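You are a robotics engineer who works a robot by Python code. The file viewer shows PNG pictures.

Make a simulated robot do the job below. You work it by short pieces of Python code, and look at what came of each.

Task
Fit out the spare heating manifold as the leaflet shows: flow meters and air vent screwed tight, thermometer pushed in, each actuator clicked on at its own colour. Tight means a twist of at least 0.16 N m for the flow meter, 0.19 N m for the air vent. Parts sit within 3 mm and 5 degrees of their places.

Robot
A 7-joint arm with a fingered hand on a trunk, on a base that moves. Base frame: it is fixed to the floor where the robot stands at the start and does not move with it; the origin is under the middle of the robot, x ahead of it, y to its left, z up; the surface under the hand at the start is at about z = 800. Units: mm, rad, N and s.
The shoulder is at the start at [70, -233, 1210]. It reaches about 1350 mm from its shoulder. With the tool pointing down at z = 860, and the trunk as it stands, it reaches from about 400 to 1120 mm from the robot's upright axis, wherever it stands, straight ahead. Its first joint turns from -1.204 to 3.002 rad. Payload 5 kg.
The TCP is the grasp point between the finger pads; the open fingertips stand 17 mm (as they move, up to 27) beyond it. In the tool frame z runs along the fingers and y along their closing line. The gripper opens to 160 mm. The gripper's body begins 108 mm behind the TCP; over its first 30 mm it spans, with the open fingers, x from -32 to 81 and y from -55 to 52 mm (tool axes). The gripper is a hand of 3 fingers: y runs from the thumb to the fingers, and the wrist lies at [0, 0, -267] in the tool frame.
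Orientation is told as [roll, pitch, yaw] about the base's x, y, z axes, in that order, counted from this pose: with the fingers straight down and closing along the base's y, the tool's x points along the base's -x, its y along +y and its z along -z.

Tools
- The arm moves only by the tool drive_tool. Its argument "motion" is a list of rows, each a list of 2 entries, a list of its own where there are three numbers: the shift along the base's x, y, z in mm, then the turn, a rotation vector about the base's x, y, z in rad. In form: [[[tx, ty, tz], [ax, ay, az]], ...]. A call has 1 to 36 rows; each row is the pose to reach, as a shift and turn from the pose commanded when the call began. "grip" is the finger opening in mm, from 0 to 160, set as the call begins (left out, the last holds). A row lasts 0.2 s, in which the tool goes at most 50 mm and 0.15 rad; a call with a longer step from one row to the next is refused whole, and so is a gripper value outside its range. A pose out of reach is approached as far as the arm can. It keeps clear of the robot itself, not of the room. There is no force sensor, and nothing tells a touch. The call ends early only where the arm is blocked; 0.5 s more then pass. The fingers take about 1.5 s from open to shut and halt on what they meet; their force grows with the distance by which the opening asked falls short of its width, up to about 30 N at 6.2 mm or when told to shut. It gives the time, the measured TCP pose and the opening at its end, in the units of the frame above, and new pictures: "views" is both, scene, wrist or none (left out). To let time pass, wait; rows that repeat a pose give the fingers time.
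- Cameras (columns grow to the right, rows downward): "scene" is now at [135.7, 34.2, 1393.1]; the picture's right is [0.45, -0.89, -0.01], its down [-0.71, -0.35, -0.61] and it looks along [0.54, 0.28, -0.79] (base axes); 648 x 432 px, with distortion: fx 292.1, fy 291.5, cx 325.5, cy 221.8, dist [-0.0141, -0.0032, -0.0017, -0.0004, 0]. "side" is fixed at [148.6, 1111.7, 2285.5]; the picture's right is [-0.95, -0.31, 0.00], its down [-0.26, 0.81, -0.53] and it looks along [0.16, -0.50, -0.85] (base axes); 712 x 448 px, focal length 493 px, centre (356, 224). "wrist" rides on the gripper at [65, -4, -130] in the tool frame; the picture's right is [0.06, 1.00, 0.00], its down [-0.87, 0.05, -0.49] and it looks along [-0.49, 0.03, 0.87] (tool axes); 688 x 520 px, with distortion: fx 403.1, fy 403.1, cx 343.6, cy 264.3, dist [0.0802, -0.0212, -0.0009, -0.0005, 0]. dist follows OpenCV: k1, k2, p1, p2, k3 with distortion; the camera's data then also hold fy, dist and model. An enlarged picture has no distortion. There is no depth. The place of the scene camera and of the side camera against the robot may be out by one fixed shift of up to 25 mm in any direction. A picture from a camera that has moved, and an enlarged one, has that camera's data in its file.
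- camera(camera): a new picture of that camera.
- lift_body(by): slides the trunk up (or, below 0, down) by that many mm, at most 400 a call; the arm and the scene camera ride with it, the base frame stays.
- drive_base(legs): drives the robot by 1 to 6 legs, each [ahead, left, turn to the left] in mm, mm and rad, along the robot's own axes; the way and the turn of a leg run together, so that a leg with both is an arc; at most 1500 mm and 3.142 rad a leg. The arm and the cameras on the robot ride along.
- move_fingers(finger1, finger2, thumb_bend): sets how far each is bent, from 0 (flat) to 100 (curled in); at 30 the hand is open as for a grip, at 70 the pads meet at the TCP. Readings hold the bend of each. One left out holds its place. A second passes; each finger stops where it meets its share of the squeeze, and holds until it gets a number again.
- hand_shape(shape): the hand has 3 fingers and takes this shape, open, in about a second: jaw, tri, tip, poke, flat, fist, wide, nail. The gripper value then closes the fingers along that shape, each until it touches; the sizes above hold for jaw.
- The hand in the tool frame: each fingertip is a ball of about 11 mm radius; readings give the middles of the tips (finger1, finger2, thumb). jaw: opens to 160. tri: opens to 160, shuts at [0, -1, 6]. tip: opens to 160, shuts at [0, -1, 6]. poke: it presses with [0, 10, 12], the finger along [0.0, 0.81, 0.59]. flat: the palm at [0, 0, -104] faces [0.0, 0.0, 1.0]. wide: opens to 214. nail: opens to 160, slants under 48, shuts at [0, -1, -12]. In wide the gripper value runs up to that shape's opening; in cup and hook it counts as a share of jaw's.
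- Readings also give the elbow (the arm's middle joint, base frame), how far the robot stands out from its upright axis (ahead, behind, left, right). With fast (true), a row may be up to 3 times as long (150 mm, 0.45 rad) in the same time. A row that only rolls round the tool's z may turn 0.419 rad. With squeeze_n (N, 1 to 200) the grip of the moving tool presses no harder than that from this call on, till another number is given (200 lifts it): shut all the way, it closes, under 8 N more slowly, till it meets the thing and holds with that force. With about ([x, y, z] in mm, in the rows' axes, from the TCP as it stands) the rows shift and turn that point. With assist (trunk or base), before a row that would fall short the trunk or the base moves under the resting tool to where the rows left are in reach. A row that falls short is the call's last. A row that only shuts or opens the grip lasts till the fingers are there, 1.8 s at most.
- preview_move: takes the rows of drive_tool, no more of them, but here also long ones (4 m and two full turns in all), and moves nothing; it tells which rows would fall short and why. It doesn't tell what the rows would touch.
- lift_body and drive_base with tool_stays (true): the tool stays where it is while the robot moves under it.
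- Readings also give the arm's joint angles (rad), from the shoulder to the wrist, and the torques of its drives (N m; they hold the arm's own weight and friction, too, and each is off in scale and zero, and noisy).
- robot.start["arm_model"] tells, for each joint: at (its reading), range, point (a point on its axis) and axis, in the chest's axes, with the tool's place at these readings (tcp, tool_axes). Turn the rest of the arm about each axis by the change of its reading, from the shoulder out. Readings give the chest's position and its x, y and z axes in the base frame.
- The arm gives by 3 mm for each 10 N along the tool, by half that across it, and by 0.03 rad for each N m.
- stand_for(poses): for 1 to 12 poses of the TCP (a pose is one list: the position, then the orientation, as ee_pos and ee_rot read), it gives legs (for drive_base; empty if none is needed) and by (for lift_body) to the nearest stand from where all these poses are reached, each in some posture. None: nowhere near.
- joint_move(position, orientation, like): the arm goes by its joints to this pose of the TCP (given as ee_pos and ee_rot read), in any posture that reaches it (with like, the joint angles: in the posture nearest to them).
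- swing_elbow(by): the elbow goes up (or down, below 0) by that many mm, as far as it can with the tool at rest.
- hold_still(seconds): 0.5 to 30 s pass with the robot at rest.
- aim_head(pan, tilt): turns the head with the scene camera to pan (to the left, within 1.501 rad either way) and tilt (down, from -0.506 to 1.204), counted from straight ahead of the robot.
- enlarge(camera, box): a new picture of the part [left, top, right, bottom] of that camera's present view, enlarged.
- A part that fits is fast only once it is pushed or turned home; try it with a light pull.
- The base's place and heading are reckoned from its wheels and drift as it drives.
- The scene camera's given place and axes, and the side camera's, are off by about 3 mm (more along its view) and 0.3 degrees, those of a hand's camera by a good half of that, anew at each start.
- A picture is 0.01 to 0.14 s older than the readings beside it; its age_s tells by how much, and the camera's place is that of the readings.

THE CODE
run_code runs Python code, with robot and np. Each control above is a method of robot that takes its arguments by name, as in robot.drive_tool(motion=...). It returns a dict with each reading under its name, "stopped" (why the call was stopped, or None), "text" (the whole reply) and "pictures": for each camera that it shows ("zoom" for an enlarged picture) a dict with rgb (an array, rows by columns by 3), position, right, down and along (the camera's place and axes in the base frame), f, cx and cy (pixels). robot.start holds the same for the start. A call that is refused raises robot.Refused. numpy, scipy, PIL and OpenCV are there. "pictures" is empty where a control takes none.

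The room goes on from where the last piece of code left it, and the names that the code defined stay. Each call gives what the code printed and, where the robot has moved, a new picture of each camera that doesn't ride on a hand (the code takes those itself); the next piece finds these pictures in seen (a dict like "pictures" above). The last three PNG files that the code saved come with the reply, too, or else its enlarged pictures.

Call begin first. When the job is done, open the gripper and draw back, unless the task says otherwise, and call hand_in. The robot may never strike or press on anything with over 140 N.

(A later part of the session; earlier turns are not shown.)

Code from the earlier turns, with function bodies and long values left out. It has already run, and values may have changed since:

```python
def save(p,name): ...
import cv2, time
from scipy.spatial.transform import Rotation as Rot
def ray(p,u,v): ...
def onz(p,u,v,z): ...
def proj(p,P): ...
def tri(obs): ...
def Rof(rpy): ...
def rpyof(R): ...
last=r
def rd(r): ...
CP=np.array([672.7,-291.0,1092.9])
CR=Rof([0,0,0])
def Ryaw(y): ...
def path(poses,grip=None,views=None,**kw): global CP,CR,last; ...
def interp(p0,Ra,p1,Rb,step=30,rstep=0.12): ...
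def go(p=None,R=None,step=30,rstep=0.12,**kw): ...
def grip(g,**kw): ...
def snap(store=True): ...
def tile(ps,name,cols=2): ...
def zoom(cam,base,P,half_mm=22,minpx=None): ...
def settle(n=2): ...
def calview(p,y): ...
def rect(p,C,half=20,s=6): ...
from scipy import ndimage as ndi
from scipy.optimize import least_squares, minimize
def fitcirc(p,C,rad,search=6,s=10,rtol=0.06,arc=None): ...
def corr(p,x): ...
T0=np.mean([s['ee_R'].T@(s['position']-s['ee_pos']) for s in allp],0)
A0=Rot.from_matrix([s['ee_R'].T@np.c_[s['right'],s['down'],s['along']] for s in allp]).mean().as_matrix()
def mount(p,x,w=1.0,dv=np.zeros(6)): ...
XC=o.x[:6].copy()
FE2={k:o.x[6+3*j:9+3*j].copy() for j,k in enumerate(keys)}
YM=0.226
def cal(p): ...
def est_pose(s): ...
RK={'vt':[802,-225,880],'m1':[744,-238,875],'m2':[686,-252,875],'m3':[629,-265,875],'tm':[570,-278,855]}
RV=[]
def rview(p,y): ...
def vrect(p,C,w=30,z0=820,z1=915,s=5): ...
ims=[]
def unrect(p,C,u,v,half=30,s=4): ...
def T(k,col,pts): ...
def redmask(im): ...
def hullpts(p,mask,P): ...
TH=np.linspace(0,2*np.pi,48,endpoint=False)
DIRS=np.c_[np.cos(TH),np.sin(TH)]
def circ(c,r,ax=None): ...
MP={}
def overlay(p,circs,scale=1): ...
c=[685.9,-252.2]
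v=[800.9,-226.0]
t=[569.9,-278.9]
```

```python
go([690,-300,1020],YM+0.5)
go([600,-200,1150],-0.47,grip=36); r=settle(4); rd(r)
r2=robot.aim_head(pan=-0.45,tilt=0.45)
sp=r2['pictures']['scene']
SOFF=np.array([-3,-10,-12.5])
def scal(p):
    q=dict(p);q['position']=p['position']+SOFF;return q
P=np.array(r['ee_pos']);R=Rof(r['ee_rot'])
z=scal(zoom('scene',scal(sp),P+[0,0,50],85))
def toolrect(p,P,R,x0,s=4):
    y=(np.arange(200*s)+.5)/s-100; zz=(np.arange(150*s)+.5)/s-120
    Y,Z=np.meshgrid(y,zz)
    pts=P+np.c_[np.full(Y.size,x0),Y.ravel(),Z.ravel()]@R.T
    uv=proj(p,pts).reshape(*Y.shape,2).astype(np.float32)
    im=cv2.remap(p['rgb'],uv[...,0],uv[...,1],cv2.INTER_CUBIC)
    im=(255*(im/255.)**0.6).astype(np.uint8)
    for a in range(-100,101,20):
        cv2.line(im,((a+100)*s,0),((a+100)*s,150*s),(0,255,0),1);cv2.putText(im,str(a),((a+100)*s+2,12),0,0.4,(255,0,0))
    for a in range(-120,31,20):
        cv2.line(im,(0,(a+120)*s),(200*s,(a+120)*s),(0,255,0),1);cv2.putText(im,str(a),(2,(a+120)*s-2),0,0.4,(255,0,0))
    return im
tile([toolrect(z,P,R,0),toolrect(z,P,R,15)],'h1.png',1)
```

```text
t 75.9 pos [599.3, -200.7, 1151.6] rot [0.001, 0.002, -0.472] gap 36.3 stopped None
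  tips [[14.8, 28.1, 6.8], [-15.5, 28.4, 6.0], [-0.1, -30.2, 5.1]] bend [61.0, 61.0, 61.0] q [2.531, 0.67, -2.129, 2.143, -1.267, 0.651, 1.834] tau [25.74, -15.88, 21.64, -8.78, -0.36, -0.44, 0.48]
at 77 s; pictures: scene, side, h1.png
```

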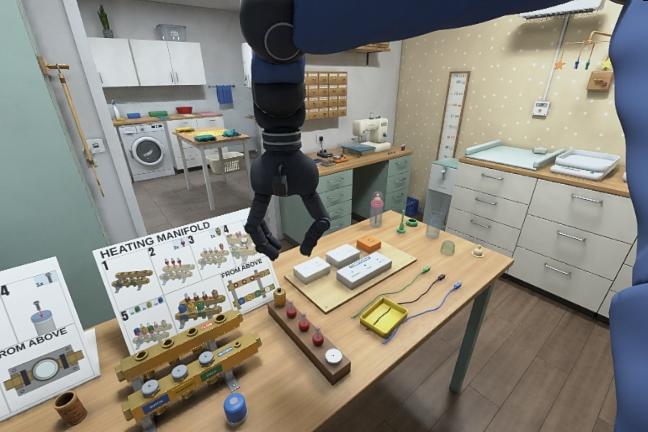

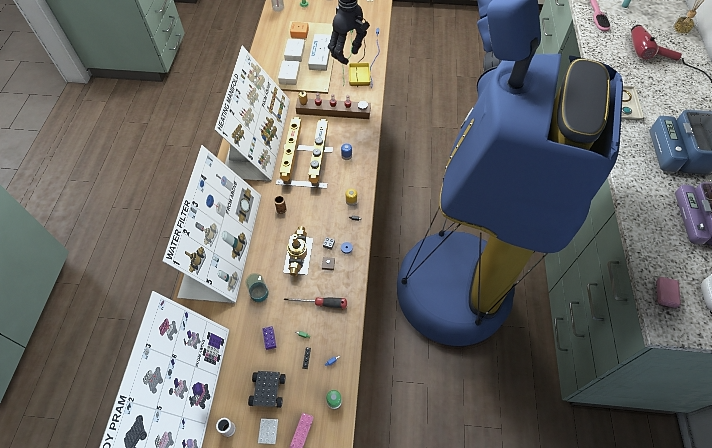

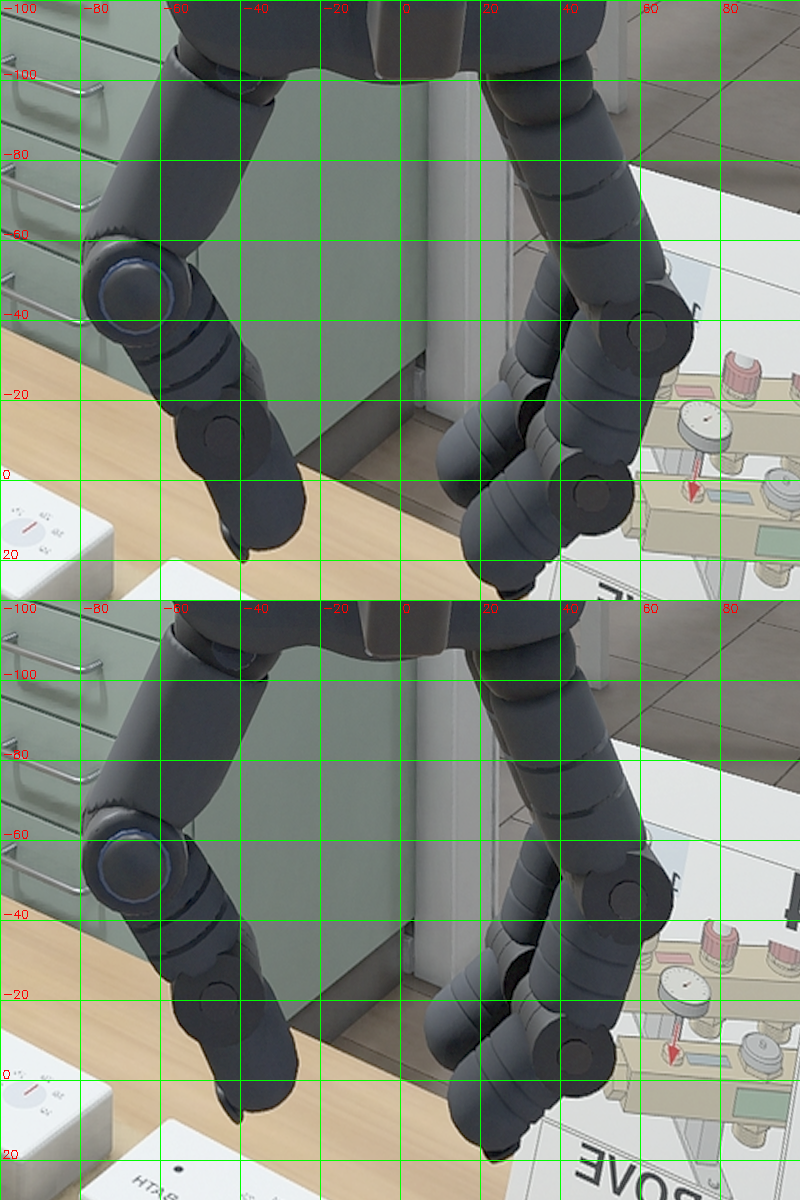

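```python
CP=CP+np.array([-1.4,0.15,1.3])
robot.aim_head(pan=-0.15,tilt=0.75)
def tcp_for(axis_xy,z,yaw,off=(0,1.65)):
    R=Ryaw(yaw);return np.array([axis_xy[0],axis_xy[1],z])-R@np.array([off[0],off[1],0])
def toolcam(p):
    """picture with the calibrated camera given in the tool frame"""
    q=dict(p);q['position']=T0+A0@XC[:3]
    q['right'],q['down'],q['along']=(A0@Rot.from_rotvec(XC[3:6]).as_matrix()).T
    return q
M={'m1':np.array([743.65,-239.1]),'m2':np.array([685.85,-252.3]),'m3':np.array([628.0,-265.55])}
go(tcp_for(M['m3'],1000,YM),YM,grip=40)
go(tcp_for(M['m3'],925,YM),YM); r=settle(3); rd(r); print(CP)
s=snap(); z=cal(zoom('wrist',s,[*M['m3'],870],35))
c=list(M['m3'])
tile([s,overlay(z,[circ(c+[846],13),circ(c+[861],13),circ(c+[891],5)])],'p1.png')
```

```text
t 81.6 pos [628.9, -266.3, 925.1] rot [0.0, -0.002, 0.225] gap 39.9 stopped None
  tips [[15.3, 30.6, 5.6], [-14.7, 30.6, 5.8], [0.1, -31.8, 4.7]] bend [60.0, 60.0, 60.0] q [2.189, 0.794, -2.217, 2.18, -1.187, 0.237, 1.07] tau [29.89, -14.49, 24.2, -4.99, -0.39, -0.4, 0.37]
[ 628.37 -267.16  925.  ]
at 82 s; pictures: scene, side, p1.png
```

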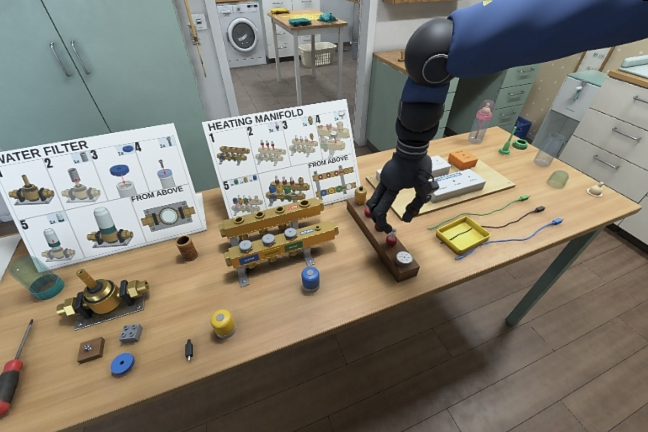

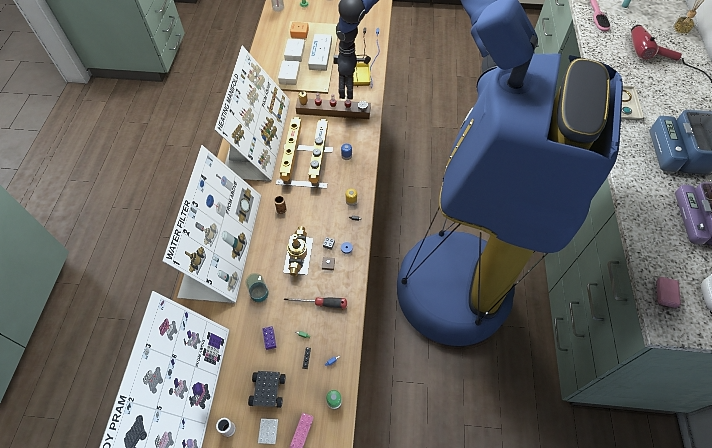

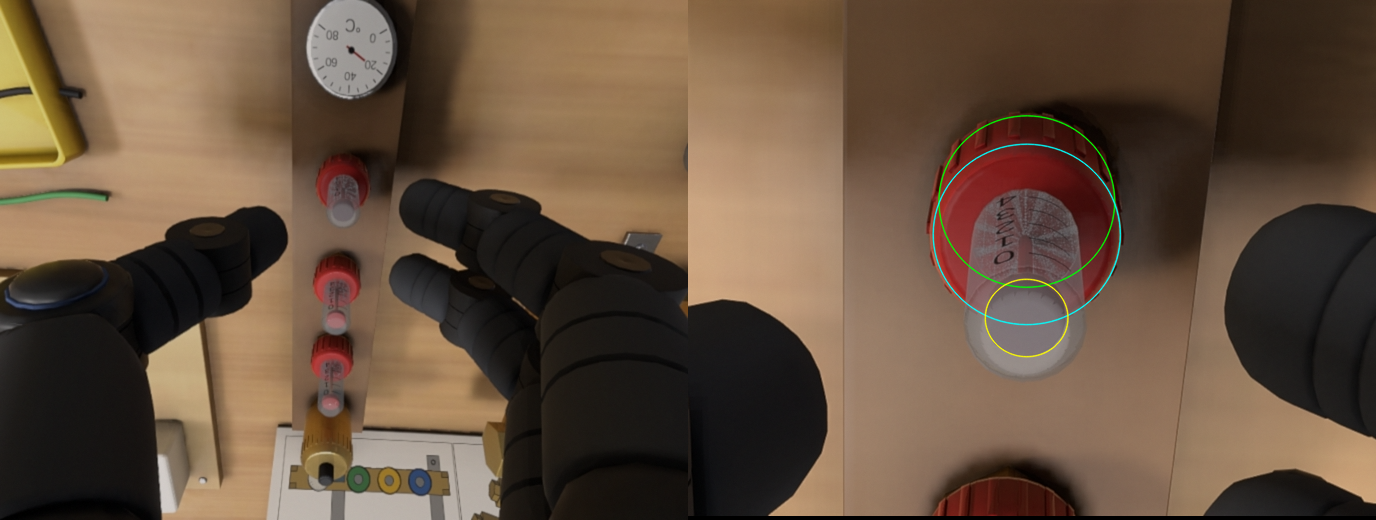

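```python
go(tcp_for(M['m3'],861.5,YM),YM,step=12,grip=34); r=settle(3); rd(r)
s1=snap()
def tzoom(s,Pt,half=35):
    z=zoom('wrist',toolcam(s),Pt,half); return toolcam(z)
z1=tzoom(s1,[0,1.65,5])
r=grip(0,squeeze_n=15); r=settle(3); rd(r)
s2=snap(); z2=tzoom(s2,[0,1.65,5])
def capov(z,y=1.65,x=0,dz=0): return overlay(z,[circ([x,y,15.5+dz],13),circ([x,y,0.5+dz],13),circ([x,y,-29.5+dz],5)])
tile([s1,capov(z1),s2,capov(z2)],'p2.png')
```

```text
t 84.1 pos [629.2, -267.9, 861.4] rot [0.002, 0.004, 0.224] gap 34.4 stopped None
  tips [[15.4, 26.9, 6.5], [-15.2, 27.0, 5.9], [0.7, -29.0, 4.8]] bend [62.0, 62.0, 62.0] q [2.07, 0.798, -2.217, 2.164, -1.159, 0.131, 1.058] tau [31.48, -12.2, 24.36, -3.57, -0.22, -0.44, 0.54]
t 86.5 pos [629.2, -267.9, 861.3] rot [0.002, 0.004, 0.224] gap 17.2 stopped None
  tips [[14.9, 19.3, 6.2], [-14.5, 18.6, 6.7], [-0.2, -18.9, 4.2]] bend [66.0, 66.0, 66.0] q [2.07, 0.798, -2.217, 2.164, -1.159, 0.131, 1.058] tau [31.94, -13.21, 24.96, -3.88, -0.27, -0.31, 0.43]
at 87 s; pictures: scene, side, p2.png
```

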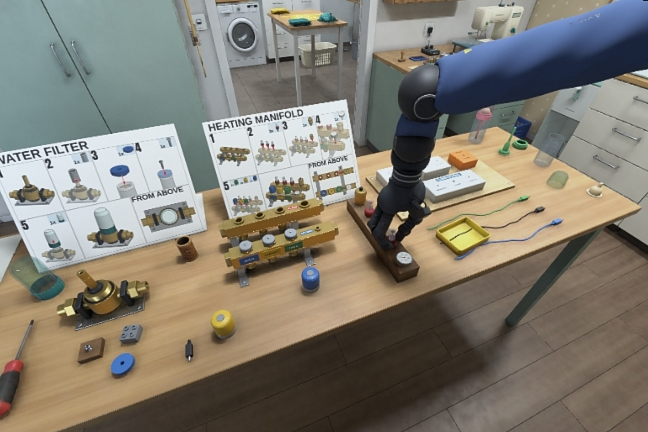

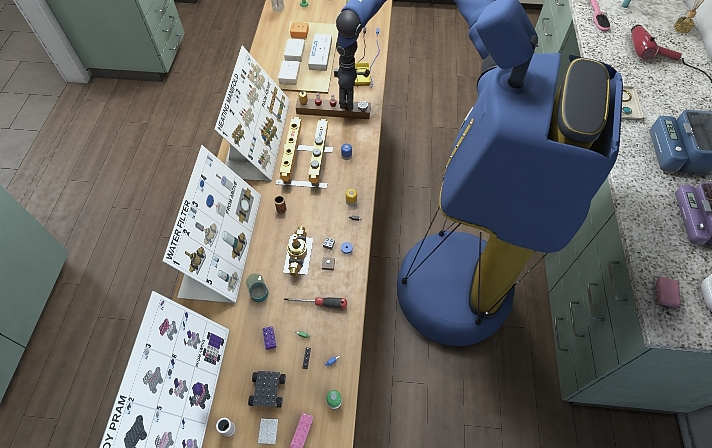

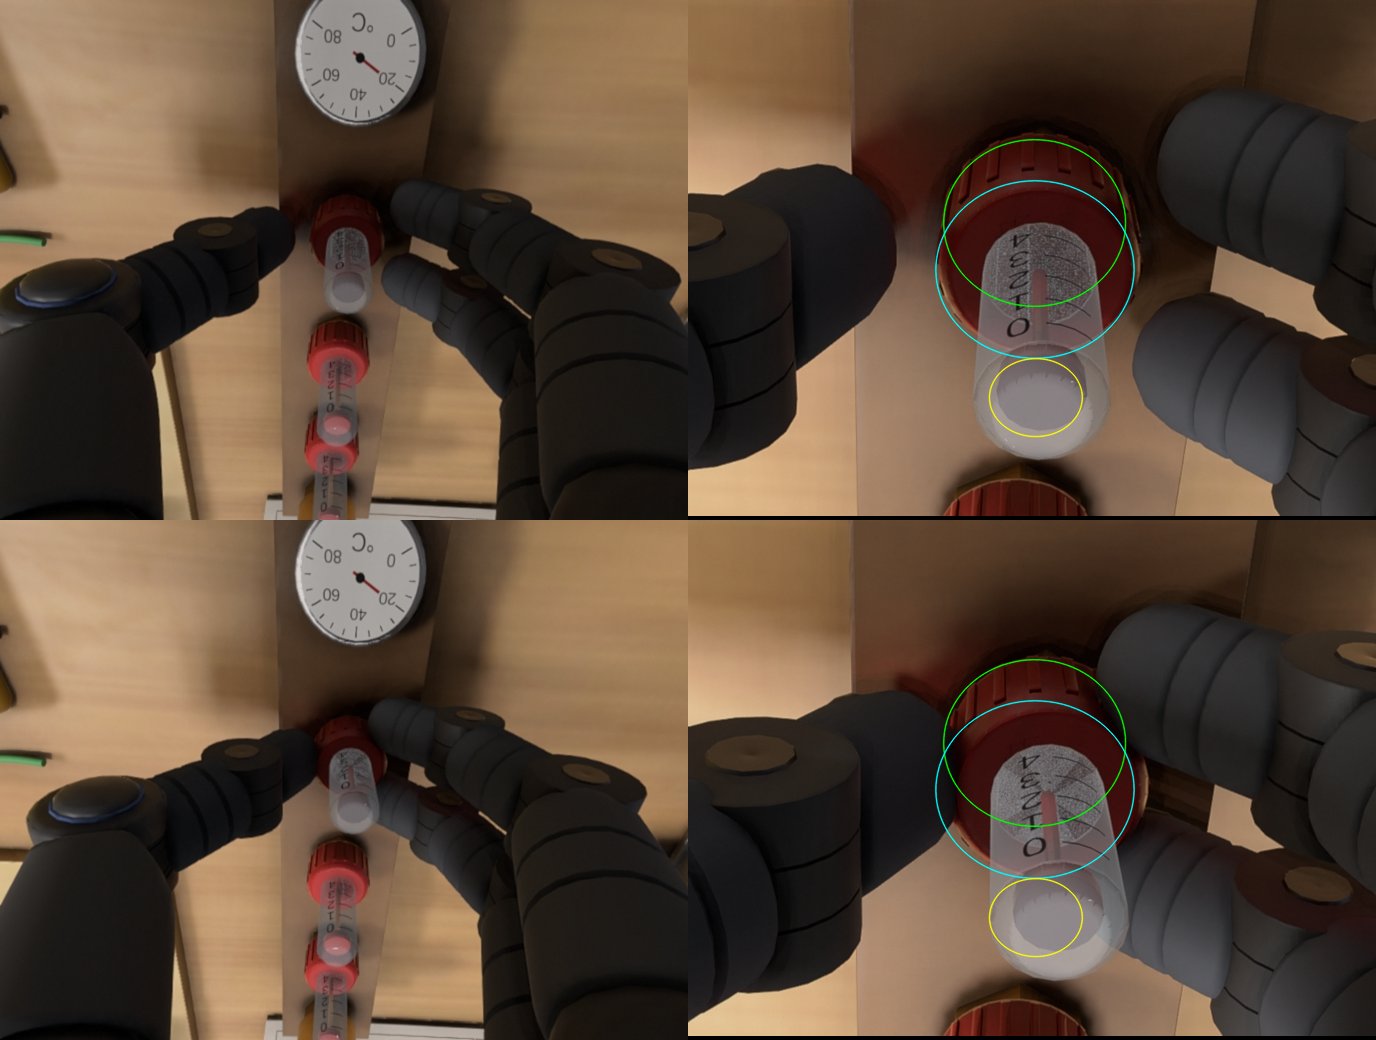

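```python
go(CP+[0,0,40],step=5); r=settle(2); rd(r)
s1=snap(); z1=tzoom(s1,[0,1.65,5])
go(CP+[0,0,70],step=20); r=settle(3); rd(r)
s2=snap(); z2=tzoom(s2,[0,1.65,5])
sp=robot.camera(camera='scene')['pictures']['scene']
zz=zoom('scene',scal(sp),CP+[0,0,-10],50)
tile([s1,capov(z1),zz,capov(z2)],'p3.png')
```

```text
t 88.9 pos [629.9, -267.5, 901.2] rot [0.002, 0.004, 0.224] gap 15.7 stopped None
  tips [[14.9, 19.3, 6.2], [-14.5, 18.6, 6.7], [0.2, -19.7, 5.0]] bend [66.0, 66.0, 66.0] q [2.121, 0.808, -2.183, 2.173, -1.204, 0.192, 1.061] tau [31.32, -14.41, 24.81, -4.42, -0.54, -0.31, 0.46]
t 90.8 pos [630.3, -268.6, 971.5] rot [0.003, 0.001, 0.228] gap 15.7 stopped None
  tips [[14.9, 19.3, 6.2], [-14.5, 18.6, 6.7], [0.2, -19.7, 5.0]] bend [66.0, 66.0, 66.0] q [2.225, 0.81, -2.152, 2.168, -1.262, 0.311, 1.051] tau [29.19, -17.1, 24.84, -5.87, -0.21, -0.41, 0.35]
at 91 s; pictures: scene, side, p3.png
```

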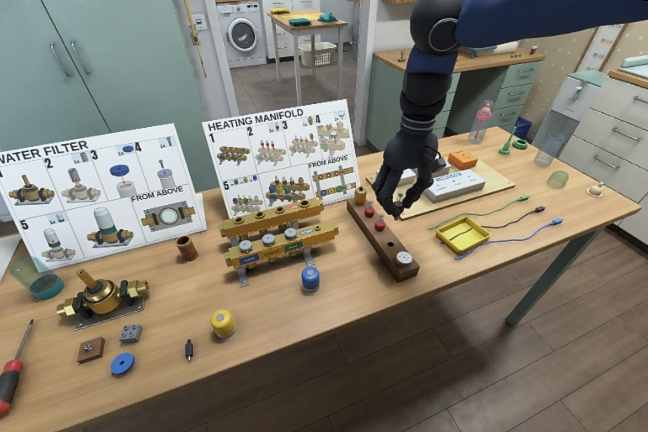

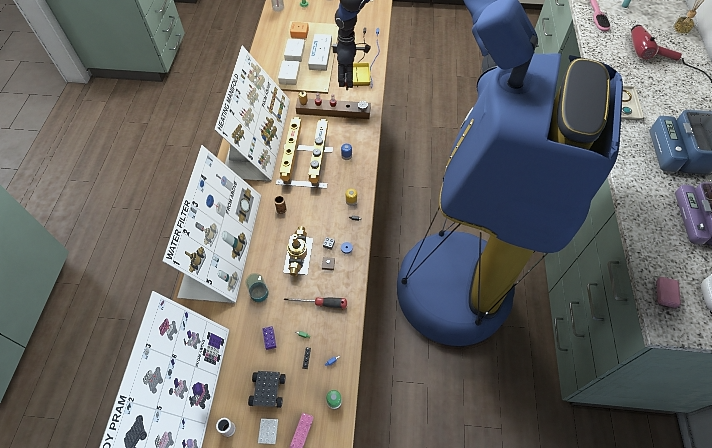

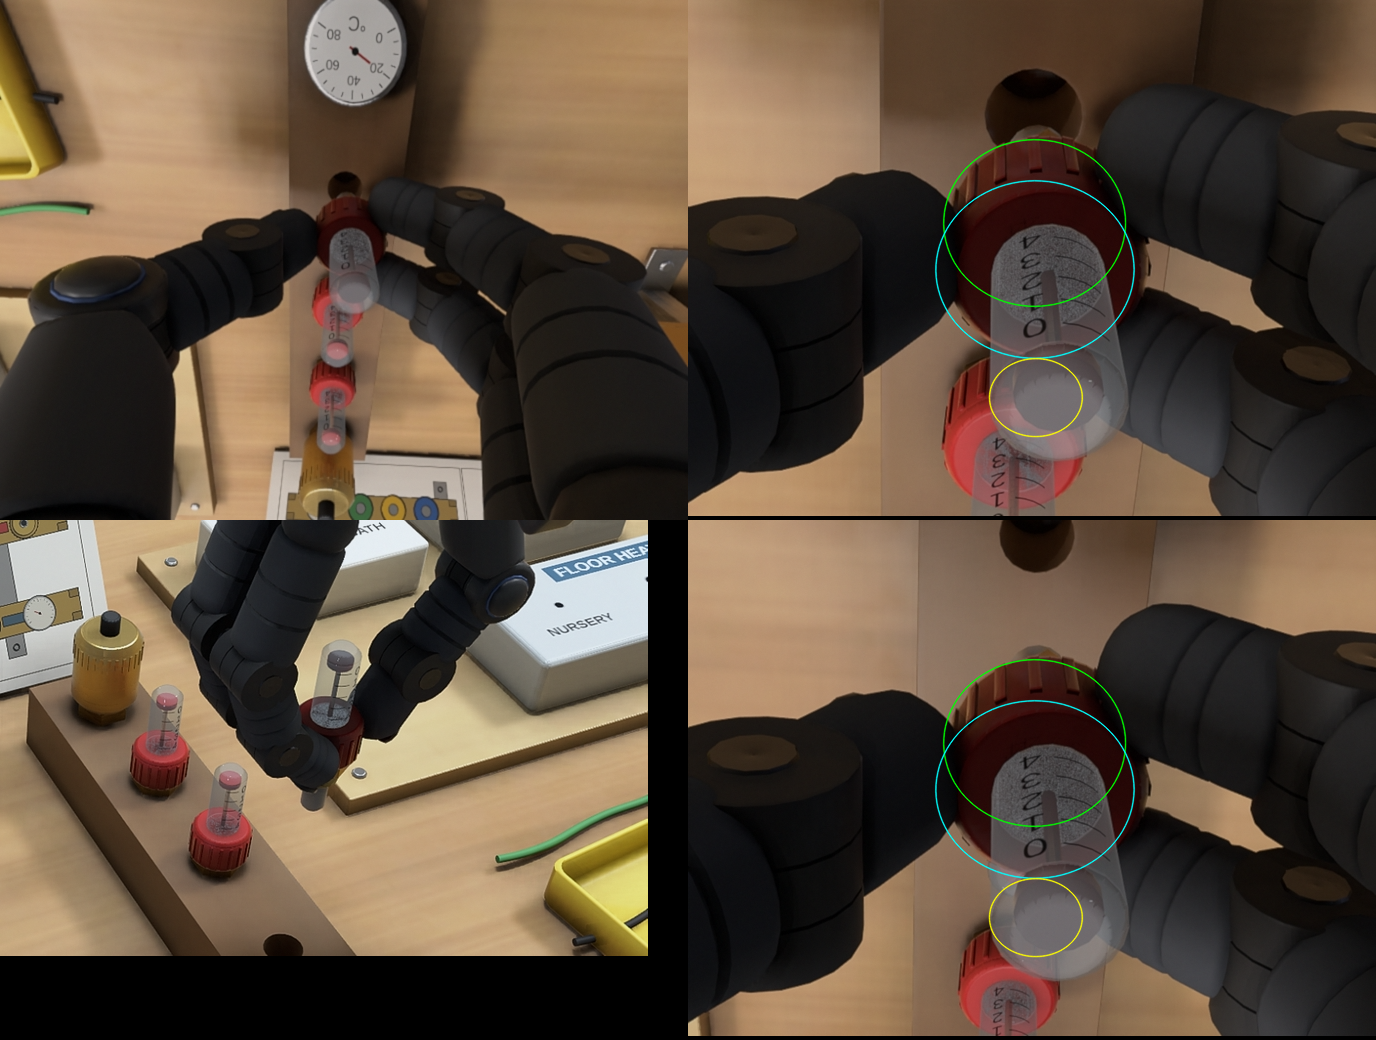

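```python
def prev(p,y):
    R=Ryaw(y) if np.isscalar(y) else y
    r=robot.preview_move(motion=[[list(map(float,np.array(p)-CP)),list(map(float,Rot.from_matrix(R@CR.T).as_rotvec()))]]);print(r['text'])
prev([560,-150,1200],-0.4)
go([600,-200,1050],YM);go([560,-150,1200],-0.41); r=settle(3); rd(r)
sp=robot.aim_head(pan=-0.41,tilt=0.45)['pictures']['scene']
zA=zoom('scene',scal(sp),CP+[0,0,-8],45); PA=(CP.copy(),CR.copy())
go(None,-0.41+0.5); r=settle(3)
sp=robot.camera(camera='scene')['pictures']['scene']
zB=zoom('scene',scal(sp),CP+[0,0,-8],45); PB=(CP.copy(),CR.copy())
tile([vrect(scal(zA),PA[0],35,1140,1250,6),vrect(scal(zB),PB[0],35,1140,1250,6)],'p4.png')
```

```text
every row is in reach
fingertips at the last pose, as now bent (base frame): [[554.0, -126.0, 1194.0], [581.0, -139.0, 1194.0], [553.0, -167.0, 1195.0]]
t 94.6 pos [560.5, -151.4, 1200.8] rot [0.006, -0.001, -0.41] gap 15.6 stopped None
  tips [[14.9, 19.3, 6.2], [-14.5, 18.6, 6.7], [0.2, -19.7, 5.0]] bend [66.0, 66.0, 66.0] q [2.583, 0.62, -2.037, 2.168, -1.26, 0.749, 1.883] tau [24.64, -13.63, 19.31, -9.73, -0.35, -0.38, 0.49]
at 98 s; pictures: scene, side, p4.png
```

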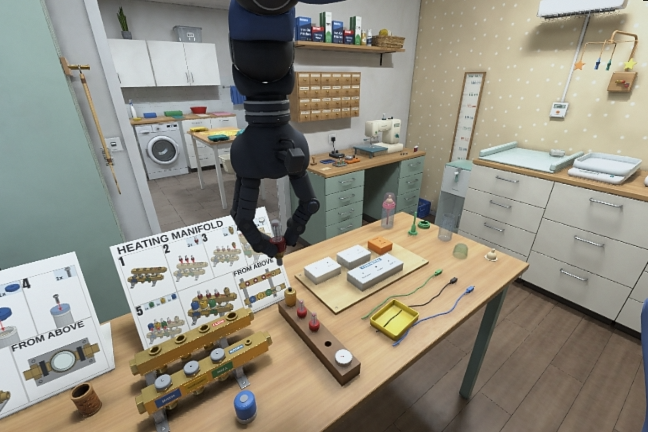

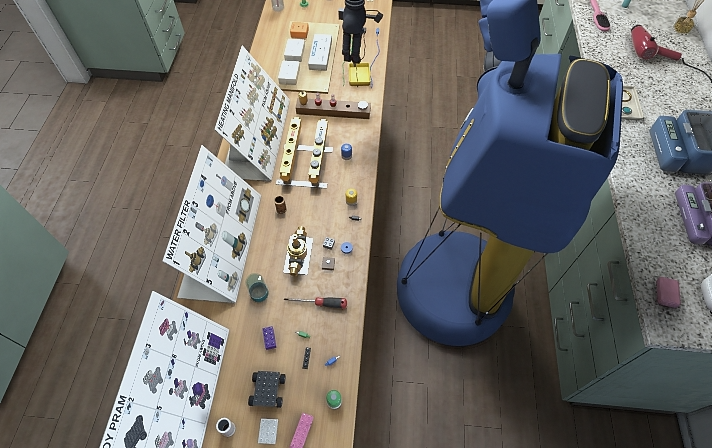

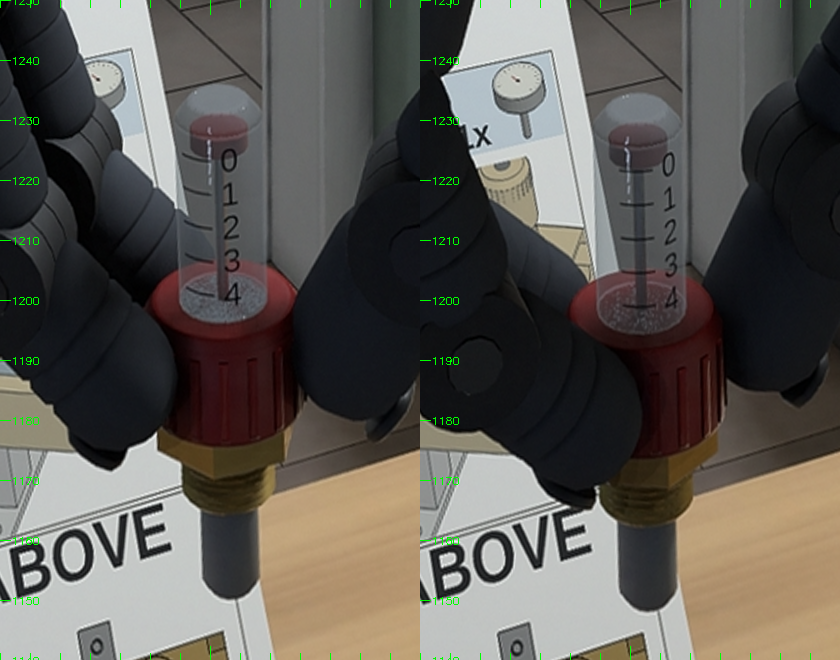

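```python
HP=np.array([0,3.3,0.]);HA=np.array([0,-0.026,1.])
def held_pose(xy,z,yaw,hp=None,ha=None):
    hp=HP if hp is None else np.array(hp,float);ha=HA if ha is None else np.array(ha,float)
    a=ha/np.linalg.norm(ha);c=np.cross(a,[0,0,1.]);Q=Rot.from_rotvec(c).as_matrix()
    R=Ryaw(yaw)@Q
    return np.array([xy[0],xy[1],z])-R@hp,R
def goh(xy,z,yaw,**kw):
    p,R=held_pose(xy,z,yaw);return go(p,R,**kw)
robot.aim_head(pan=0.05,tilt=0.72)
go([620,-60,1080],0.6)
Y0=YM+np.pi/2
goh(FE2['f1'],1020,Y0)
goh(FE2['f1'],965,Y0,step=15); r=settle(3); rd(r); print(CP)
def cmdcam(p):
    q=toolcam(p);o=dict(q)
    o['position']=CP+CR@q['position']
    for k in('right','down','along'): o[k]=CR@q[k]
    return o
RAD={'f1':9.55,'f2':9.55,'f3':9.55,'fv':11.55,'th':4.55,'v1':1.8,'v2':1.8,'v3':1.8}
def check(ks,name='c1.png'):
    s=snap();ims=[];out={}
    for k in ks:
        z=zoom('wrist',cmdcam(s),FE2[k],22)
        if z is None: print(k,'not in view');continue
        P,rr,q,vis=fitcirc(cmdcam(z),FE2[k],RAD[k],search=4);ims.append(vis);out[k]=P-FE2[k]
        print(k,'seen minus known',P-FE2[k],'r',round(rr,2))
    row=np.hstack(ims) if ims else np.zeros((10,10,3),np.uint8)
    tile([s,row],name,1);return s,out
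s,out=check(['f1','f2','f3'])
```

```text
t 105.4 pos [733.9, 116.0, 966.0] rot [0.024, -0.002, 1.798] gap 15.7 stopped None
  tips [[14.9, 19.3, 6.2], [-14.5, 18.6, 6.7], [0.2, -19.7, 5.0]] bend [66.0, 66.0, 66.0] q [2.224, 0.026, -2.244, 1.705, -0.848, 0.585, -0.138] tau [37.9, 9.64, 18.94, -8.54, -0.41, -0.36, 0.51]
[733.23 115.93 964.91]
f1 seen minus known [0.99 2.36 0.  ] r 9.34
f2 seen minus known [0.77 2.46 0.  ] r 9.33
f3 not in view
at 105 s; pictures: scene, side, c1.png
```

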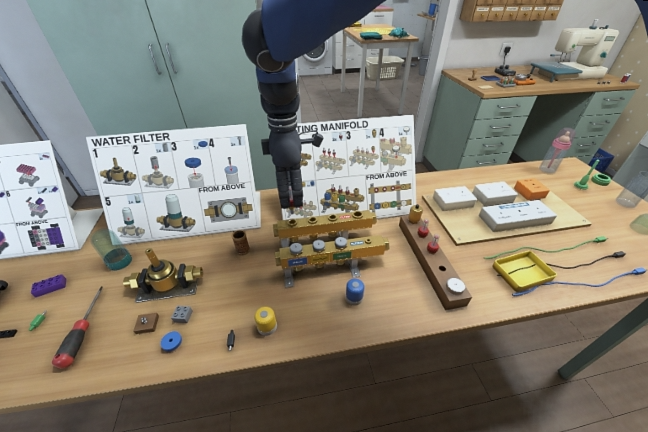

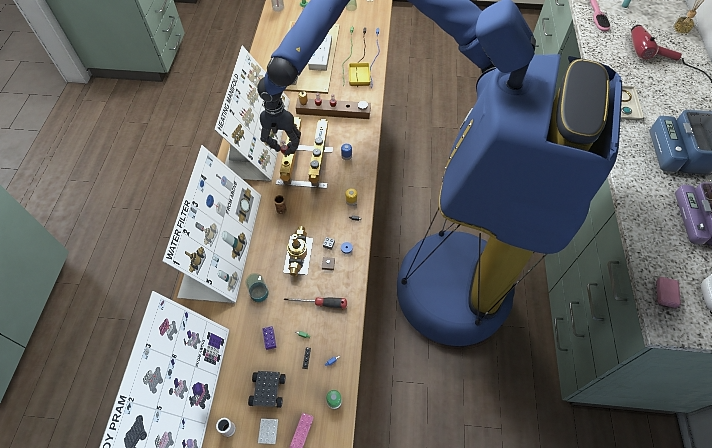

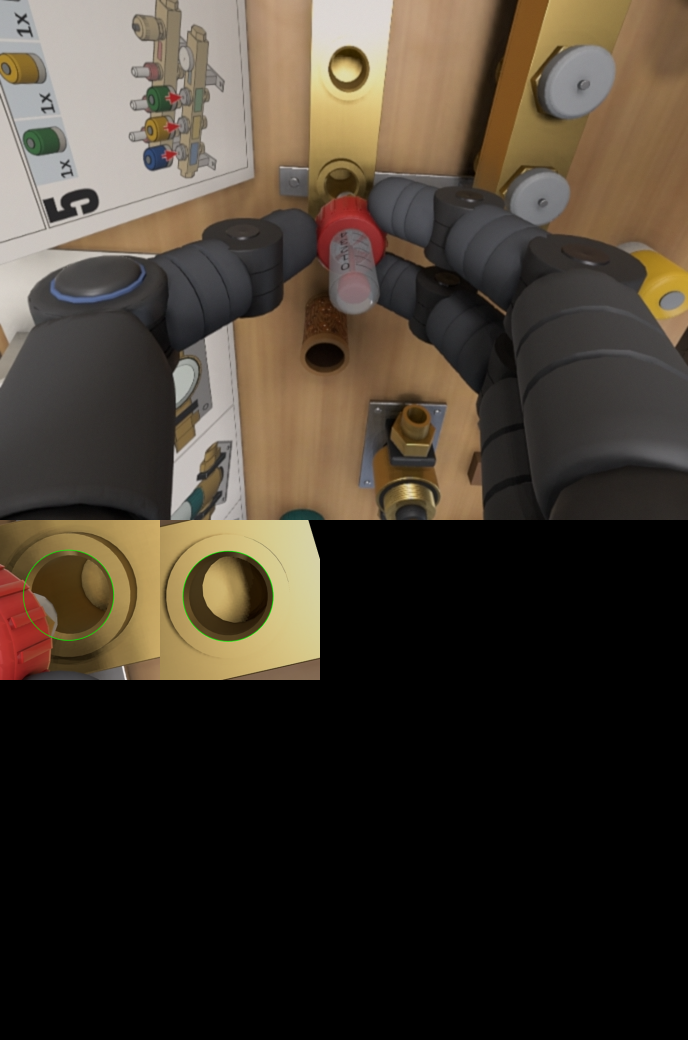

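```python
RAD={'f1':9.35,'f2':9.35,'f3':9.35,'fv':11.35,'th':4.45,'v1':1.8,'v2':1.8,'v3':1.8}
print(last['text'])
print(est_pose(s)[0],rpyof(est_pose(s)[1])*1000,rpyof(CR)*1000)
for k in ['f1','f2','v1','v2']:
    z=zoom('wrist',cmdcam(s),FE2[k],22)
    for nm,pp in [('cmd',cmdcam(z)),('cal',cal(z))]:
        P,rr,q,vis=fitcirc(pp,FE2[k],RAD[k],search=4);print(k,nm,P-FE2[k],rr)
```

```text
t: 105.4
ee_pos: [733.9, 116.0, 966.0]
ee_rot: [0.024, -0.002, 1.798]
finger_gap: 15.7
shape: jaw
bend: [66.0, 66.0, 66.0]
fingertips: [[14.9, 19.3, 6.2], [-14.5, 18.6, 6.7], [0.2, -19.7, 5.0]]
joint angles: [2.224, 0.026, -2.244, 1.705, -0.848, 0.585, -0.138]
joint torques: [37.9, 9.64, 18.94, -8.54, -0.41, -0.36, 0.51]
elbow: [530.5, -219.6, 1535.8]
joints allow a turn about the tool's z of: [3.316, -2.967]
trunk travel left (down, up): [-600.0, 340.0]
robot x, y, heading: [-2.5, 2.1, 0.004]
stands out: [811.0, 280.0, 280.0, 322.0]
chest position: [5.8, -0.1, 1210.2]
chest axes: [[1.0, 0.0, -0.0048], [0.0, 1.0, 0.0014], [0.0048, -0.0014, 1.0]]
head pan, tilt: [0.051, 0.719]
[733.49 115.61 965.65] [  23.21   -1.69 1798.41] [  25.99    0.   1796.8 ]
f1 cmd [0.99 2.36 0.  ] 9.345125840616406
f1 cal [1.37 2.43 0.  ] 9.384017975309057
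f2 cmd [0.77 2.46 0.  ] 9.332511245270492
f2 cal [1.29 2.35 0.  ] 9.360057649306187
v1 cmd [0.56 2.49 0.  ] 1.795046685298297
v1 cal [0.76 2.24 0.  ] 1.7970278585263677
v2 cmd [0.41 2.59 0.  ] 1.882311119662218
v2 cal [0.76 2.26 0.  ] 1.8994472984817272
at 105 s; pictures: 224_zoom.png, 225_zoom.png, 226_zoom.png
```

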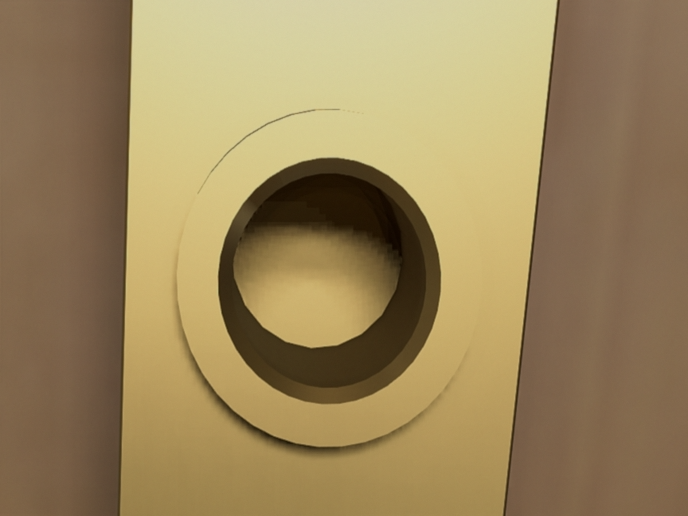

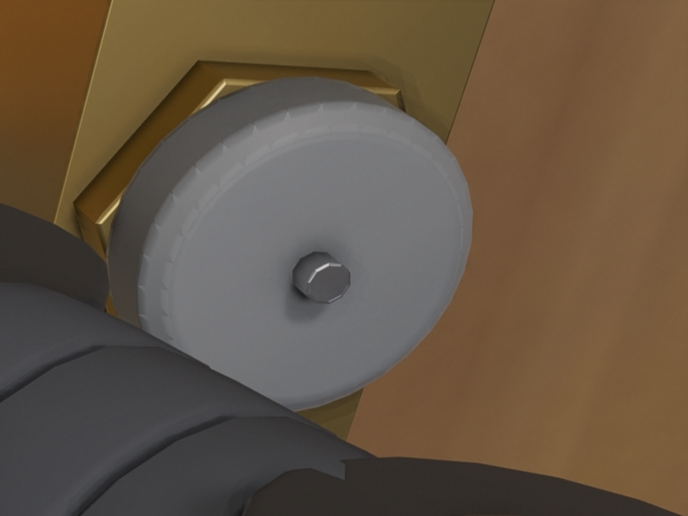

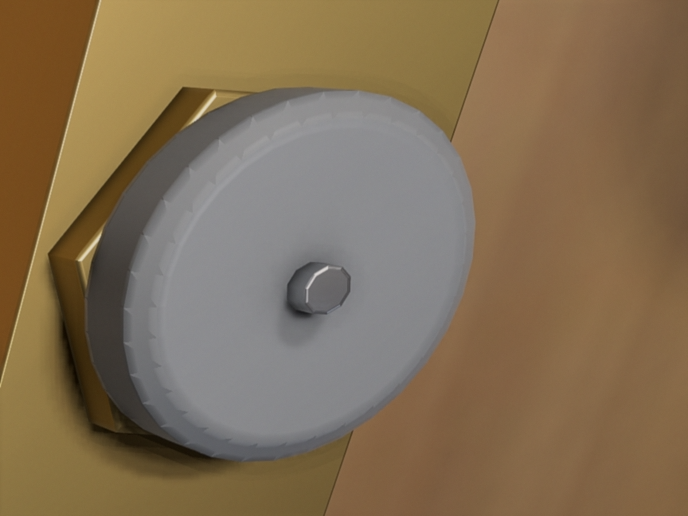

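```python
def locate(ks,D0=np.zeros(3),name=None,search=3,show=True):
    """offset D such that feature (world) + D = place in the commanded frame"""
    s=snap(False);obs=[];ims=[]
    for k in ks:
        z=zoom('wrist',cmdcam(s),FE2[k]+D0,22)
        if z is None: continue
        z=cmdcam(z)
        P,rr,q,vis=fitcirc(z,FE2[k]+D0,RAD[k],search=search);ims.append(vis);obs.append((k,z,proj(z,P)[0],rr,P))
    def res(D):
        o=[]
        for k,z,uv,rr,P in obs:
            Q=FE2[k]+D[:3];c=CP
            Q=c+Rot.from_rotvec([0,0,D[3]]).apply(Q-c)
            o+=list((proj(z,Q)[0]-uv)*((Q-z['position'])@z['along'])/z['f']/0.1)
        return np.r_[o,(D[2]-D0[2])/3,D[3]/0.004]
    oo=least_squares(res,np.r_[D0,0],loss='soft_l1',x_scale=[1,1,1,.01])
    if show: print('D',oo.x[:3],'dyaw',round(oo.x[3],4),'res',oo.fun[:-2]*0.1,[(o[0],round(float(o[3]),2)) for o in obs])
    if name: tile([s['rgb'],np.vstack([np.hstack((ims+[np.zeros((160,160,3),np.uint8)]*4)[:4])])],name,2)
    return oo.x[:3],s
D=np.array([0.9,2.4,0])
goh(FE2['f1']+D,945,Y0,step=10); r=settle(3); rd(r)
D,s=locate(['f1','f2','v1','v2'],D,'c2.png')
z=tzoom(s,[0,3,30],30); save(z,'c3.png')
```

```text
t 107.0 pos [734.6, 119.0, 945.0] rot [0.024, -0.002, 1.798] gap 15.7 stopped None
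  tips [[14.9, 19.3, 6.2], [-14.5, 18.6, 6.7], [0.2, -19.7, 5.0]] bend [66.0, 66.0, 66.0] q [2.203, 0.016, -2.26, 1.703, -0.829, 0.562, -0.129] tau [38.43, 9.41, 19.6, -8.81, -0.45, -0.29, 0.35]
D [ 0.94  2.2  -0.06] dyaw -0.0015 res [ 0.11  0.1   0.01 -0.14 -0.02  0.35 -0.08 -0.18] [('f1', 9.33), ('f2', 9.31), ('v1', 1.79), ('v2', 1.9)]
at 107 s; pictures: scene, side, c2.png, c3.png
```

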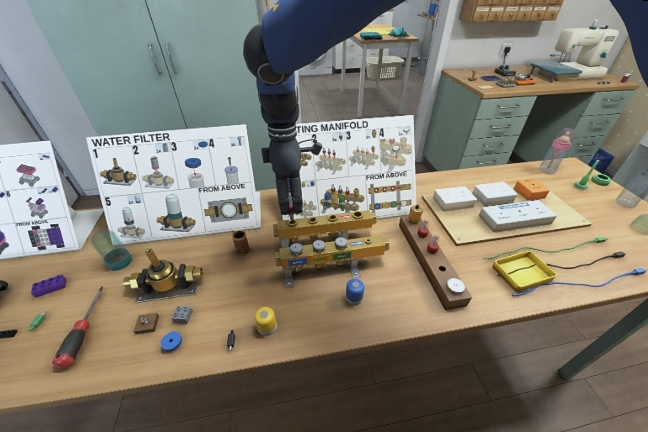

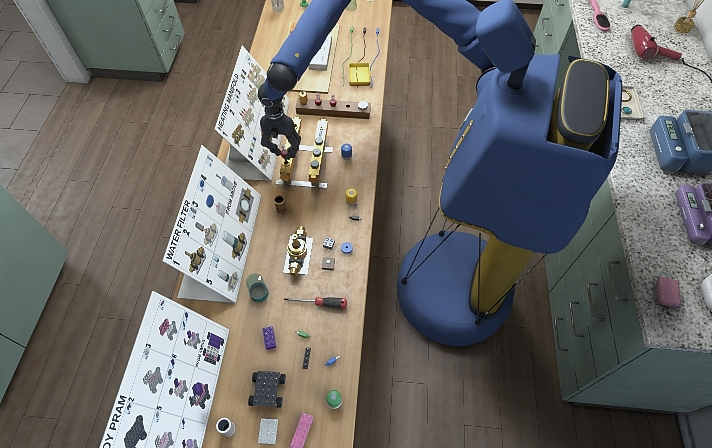

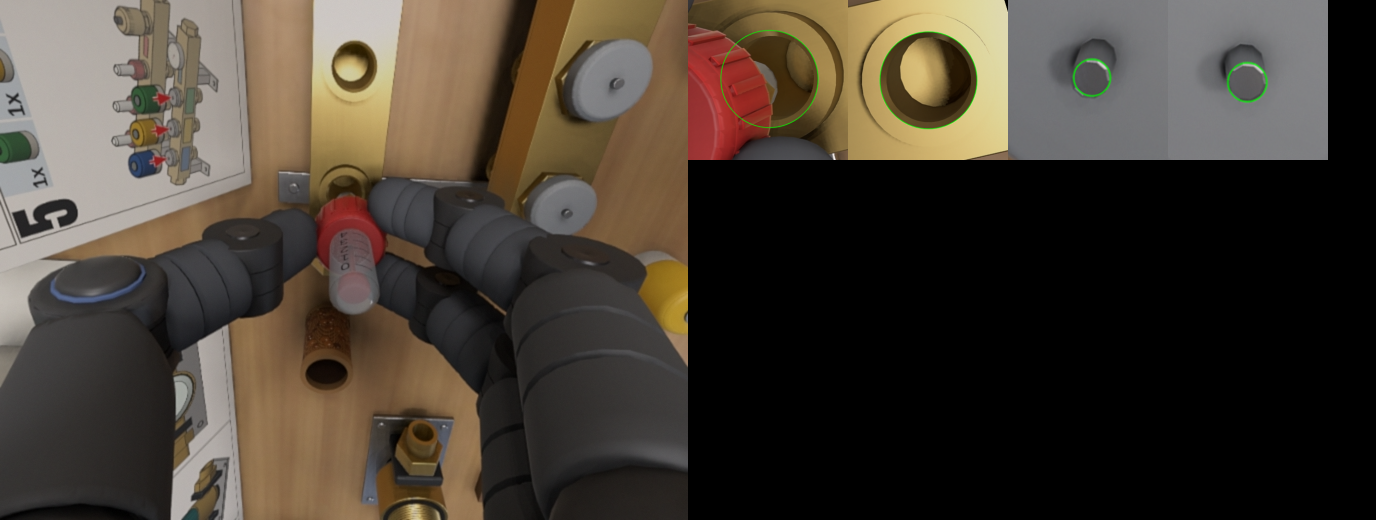

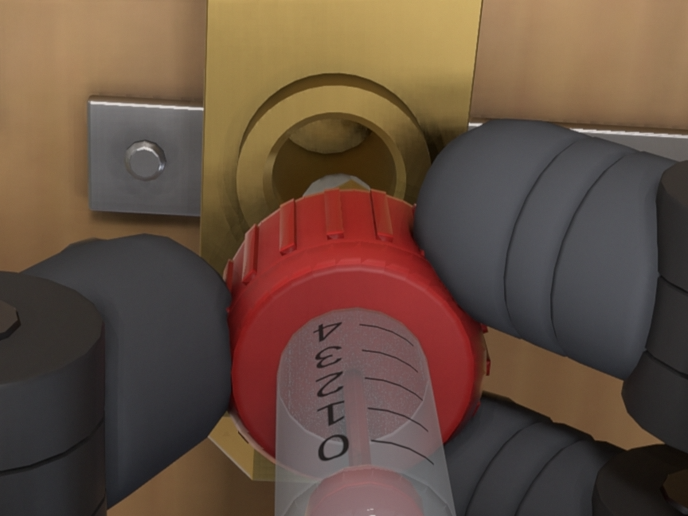

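```python
D1=np.array([0.94,2.2,0])
def taus(n=6):
    T=[robot.hold_still(seconds=0.5)['joint torques'] for _ in range(n)];return np.mean(T,0)
for zz in [930,923,920,918,916]:
    goh(FE2['f1']+D1,zz,Y0,step=4); r=settle(3)
    print(zz,r['ee_pos'],r['ee_rot'],r['finger_gap'],taus(3))
    D,s=locate(['f2','v1','v2'],D1)
    if D[2]<-1.2: break
z=tzoom(s,[0,3,10],30)
sp=robot.camera(camera='scene')['pictures']['scene']
zz=zoom('scene',scal(sp),FE2['f1']+[0,0,15],50)
tile([z,zz],'c4.png')
```

```text
930 [735.8, 117.7, 930.2] [0.024, -0.002, 1.798] 15.7 [37.83  8.66 19.25 -8.21 -0.35 -0.32  0.45]
D [ 0.22  1.89 -0.31] dyaw -0.0007 res [ 0.05  0.    0.01  0.2  -0.06 -0.22] [('f2', 9.28), ('v1', 1.78), ('v2', 1.73)]
923 [734.7, 118.7, 923.9] [0.024, -0.002, 1.798] 15.7 [38.3   9.18 19.15 -8.28 -0.31 -0.31  0.43]
D [ 0.21  1.78 -0.2 ] dyaw -0.0006 res [ 0.05  0.    0.01  0.25 -0.06 -0.26] [('f2', 9.28), ('v1', 1.73), ('v2', 1.75)]
920 [735.8, 118.7, 920.6] [0.024, -0.002, 1.798] 15.7 [38.27  8.9  19.41 -8.33 -0.4  -0.4   0.42]
D [ 0.31  1.76 -0.3 ] dyaw -0.0015 res [ 0.04 -0.01  0.05  0.5  -0.13 -0.18] [('f2', 9.27), ('v1', 1.8), ('v2', 1.74)]
918 [735.7, 119.6, 917.9] [0.024, -0.002, 1.798] 15.7 [38.27  8.47 20.14 -8.65 -0.31 -0.36  0.37]
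D [ 1.22  1.92 -2.74] dyaw -0.0033 res [ 0.03 -0.02  0.1   0.78 -2.01 -0.13] [('f2', 9.28), ('v1', 1.83), ('v2', 1.75)]
at 119 s; pictures: scene, side, c4.png
```

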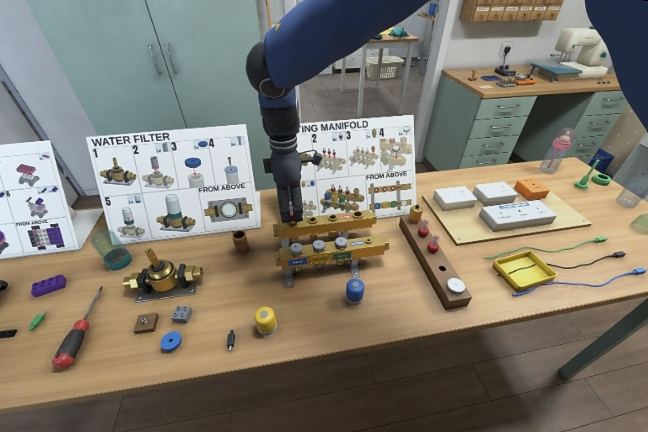

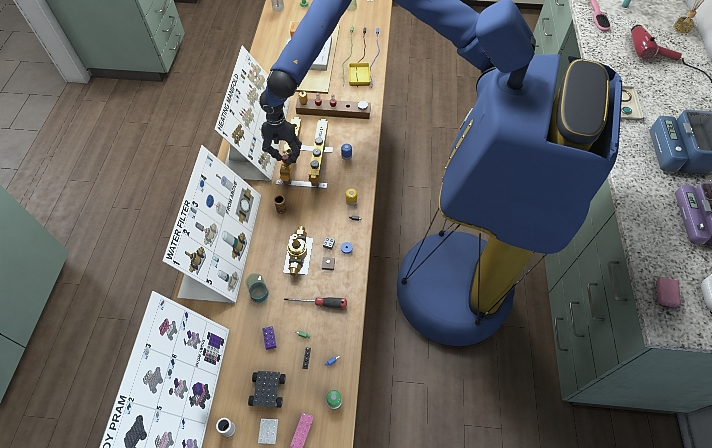

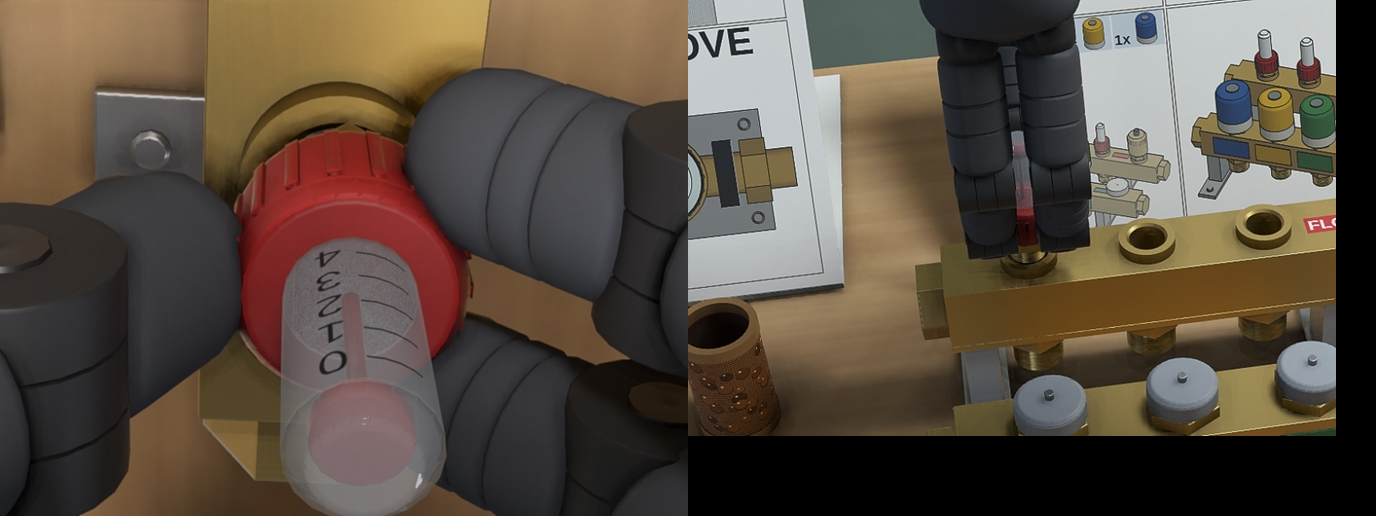

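```python
def locate(ks,D0=np.zeros(3),name=None,search=3,show=True):
    s=snap(False);obs=[];ims=[];D0=np.array(D0,float);Dg=D0.copy()
    for k in ks:
        z=zoom('wrist',cmdcam(s),FE2[k]+D0,22)
        if z is None: continue
        z=cmdcam(z); pin=k[0]=='v' and len(obs)>0
        P,rr,q,vis=fitcirc(z,FE2[k]+Dg,RAD[k],search=1.0 if pin else search);ims.append(vis);obs.append((k,z,proj(z,P)[0],rr,P))
        if len(obs)==1: Dg=P-FE2[k]
    def res(D):
        o=[]
        for k,z,uv,rr,P in obs:
            Q=FE2[k]+D[:3];c=CP
            Q=c+Rot.from_rotvec([0,0,D[3]]).apply(Q-c)
            o+=list((proj(z,Q)[0]-uv)*((Q-z['position'])@z['along'])/z['f']/(0.2 if k[0]=='v' else 0.1))
        return np.r_[o,(D[2]-D0[2])/3,D[3]/0.004]
    oo=least_squares(res,np.r_[D0,0],loss='soft_l1',x_scale=[1,1,1,.01])
    if show: print('  D',oo.x[:3],'dyaw',round(oo.x[3],4),'res',oo.fun[:-2],[(o[0],round(float(o[3]),2)) for o in obs])
    if name: tile([s['rgb'],np.vstack([np.hstack((ims+[np.zeros((160,160,3),np.uint8)]*4)[:4])])],name,2)
    return oo.x[:3],s
D1=np.array([0.7,2.0,0])
for zz in [918,916.5,915,913.5]:
    goh(FE2['f1']+D1,zz,Y0,step=4); r=settle(3)
    print(zz,r['ee_pos'],r['ee_rot'],r['finger_gap'],taus(3))
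    D,s=locate(['f2','v1','v2'],D1)
    if D[2]<-1.2: break
z=tzoom(s,[0,3,10],30)
sp=robot.camera(camera='scene')['pictures']['scene']
zz=zoom('scene',scal(sp),FE2['f1']+[0,0,15],50)
tile([z,zz],'c5.png')
```

```text
918 [735.6, 119.7, 917.9] [0.024, -0.002, 1.798] 15.7 [38.72  9.1  19.73 -8.19 -0.31 -0.29  0.39]
  D [ 1.01  1.57 -0.14] dyaw -0.0002 res [ 0.2  -0.03  0.2   2.08 -0.72 -1.54] [('f2', 9.28), ('v1', 1.76), ('v2', 1.75)]
916.5 [734.4, 118.7, 916.5] [0.024, -0.002, 1.798] 15.7 [38.64  8.47 19.31 -7.87 -0.51 -0.24  0.36]
  D [ 0.99  1.53 -0.18] dyaw -0.0001 res [ 0.19  0.03 -0.08  1.23 -0.31 -1.52] [('f2', 9.28), ('v1', 1.7), ('v2', 1.74)]
915 [733.7, 119.0, 913.7] [0.024, -0.002, 1.798] 15.6 [38.55  9.25 19.52 -7.51 -0.94 -0.05  0.39]
  D [ 0.85  1.26 -0.02] dyaw -0.0 res [ 0.19  0.03 -0.1   1.22 -0.29 -1.5 ] [('f2', 9.28), ('v1', 1.71), ('v2', 1.75)]
913.5 [733.8, 119.1, 913.4] [0.024, -0.002, 1.798] 15.7 [37.21  7.82 18.28 -7.92 -0.51 -0.35  0.45]
  D [ 0.72  1.2  -1.34] dyaw 0.0013 res [ 0.23  0.02 -0.37  1.84 -0.09 -2.14] [('f2', 9.21), ('v1', 1.56), ('v2', 1.73)]
at 129 s; pictures: scene, side, c5.png
```

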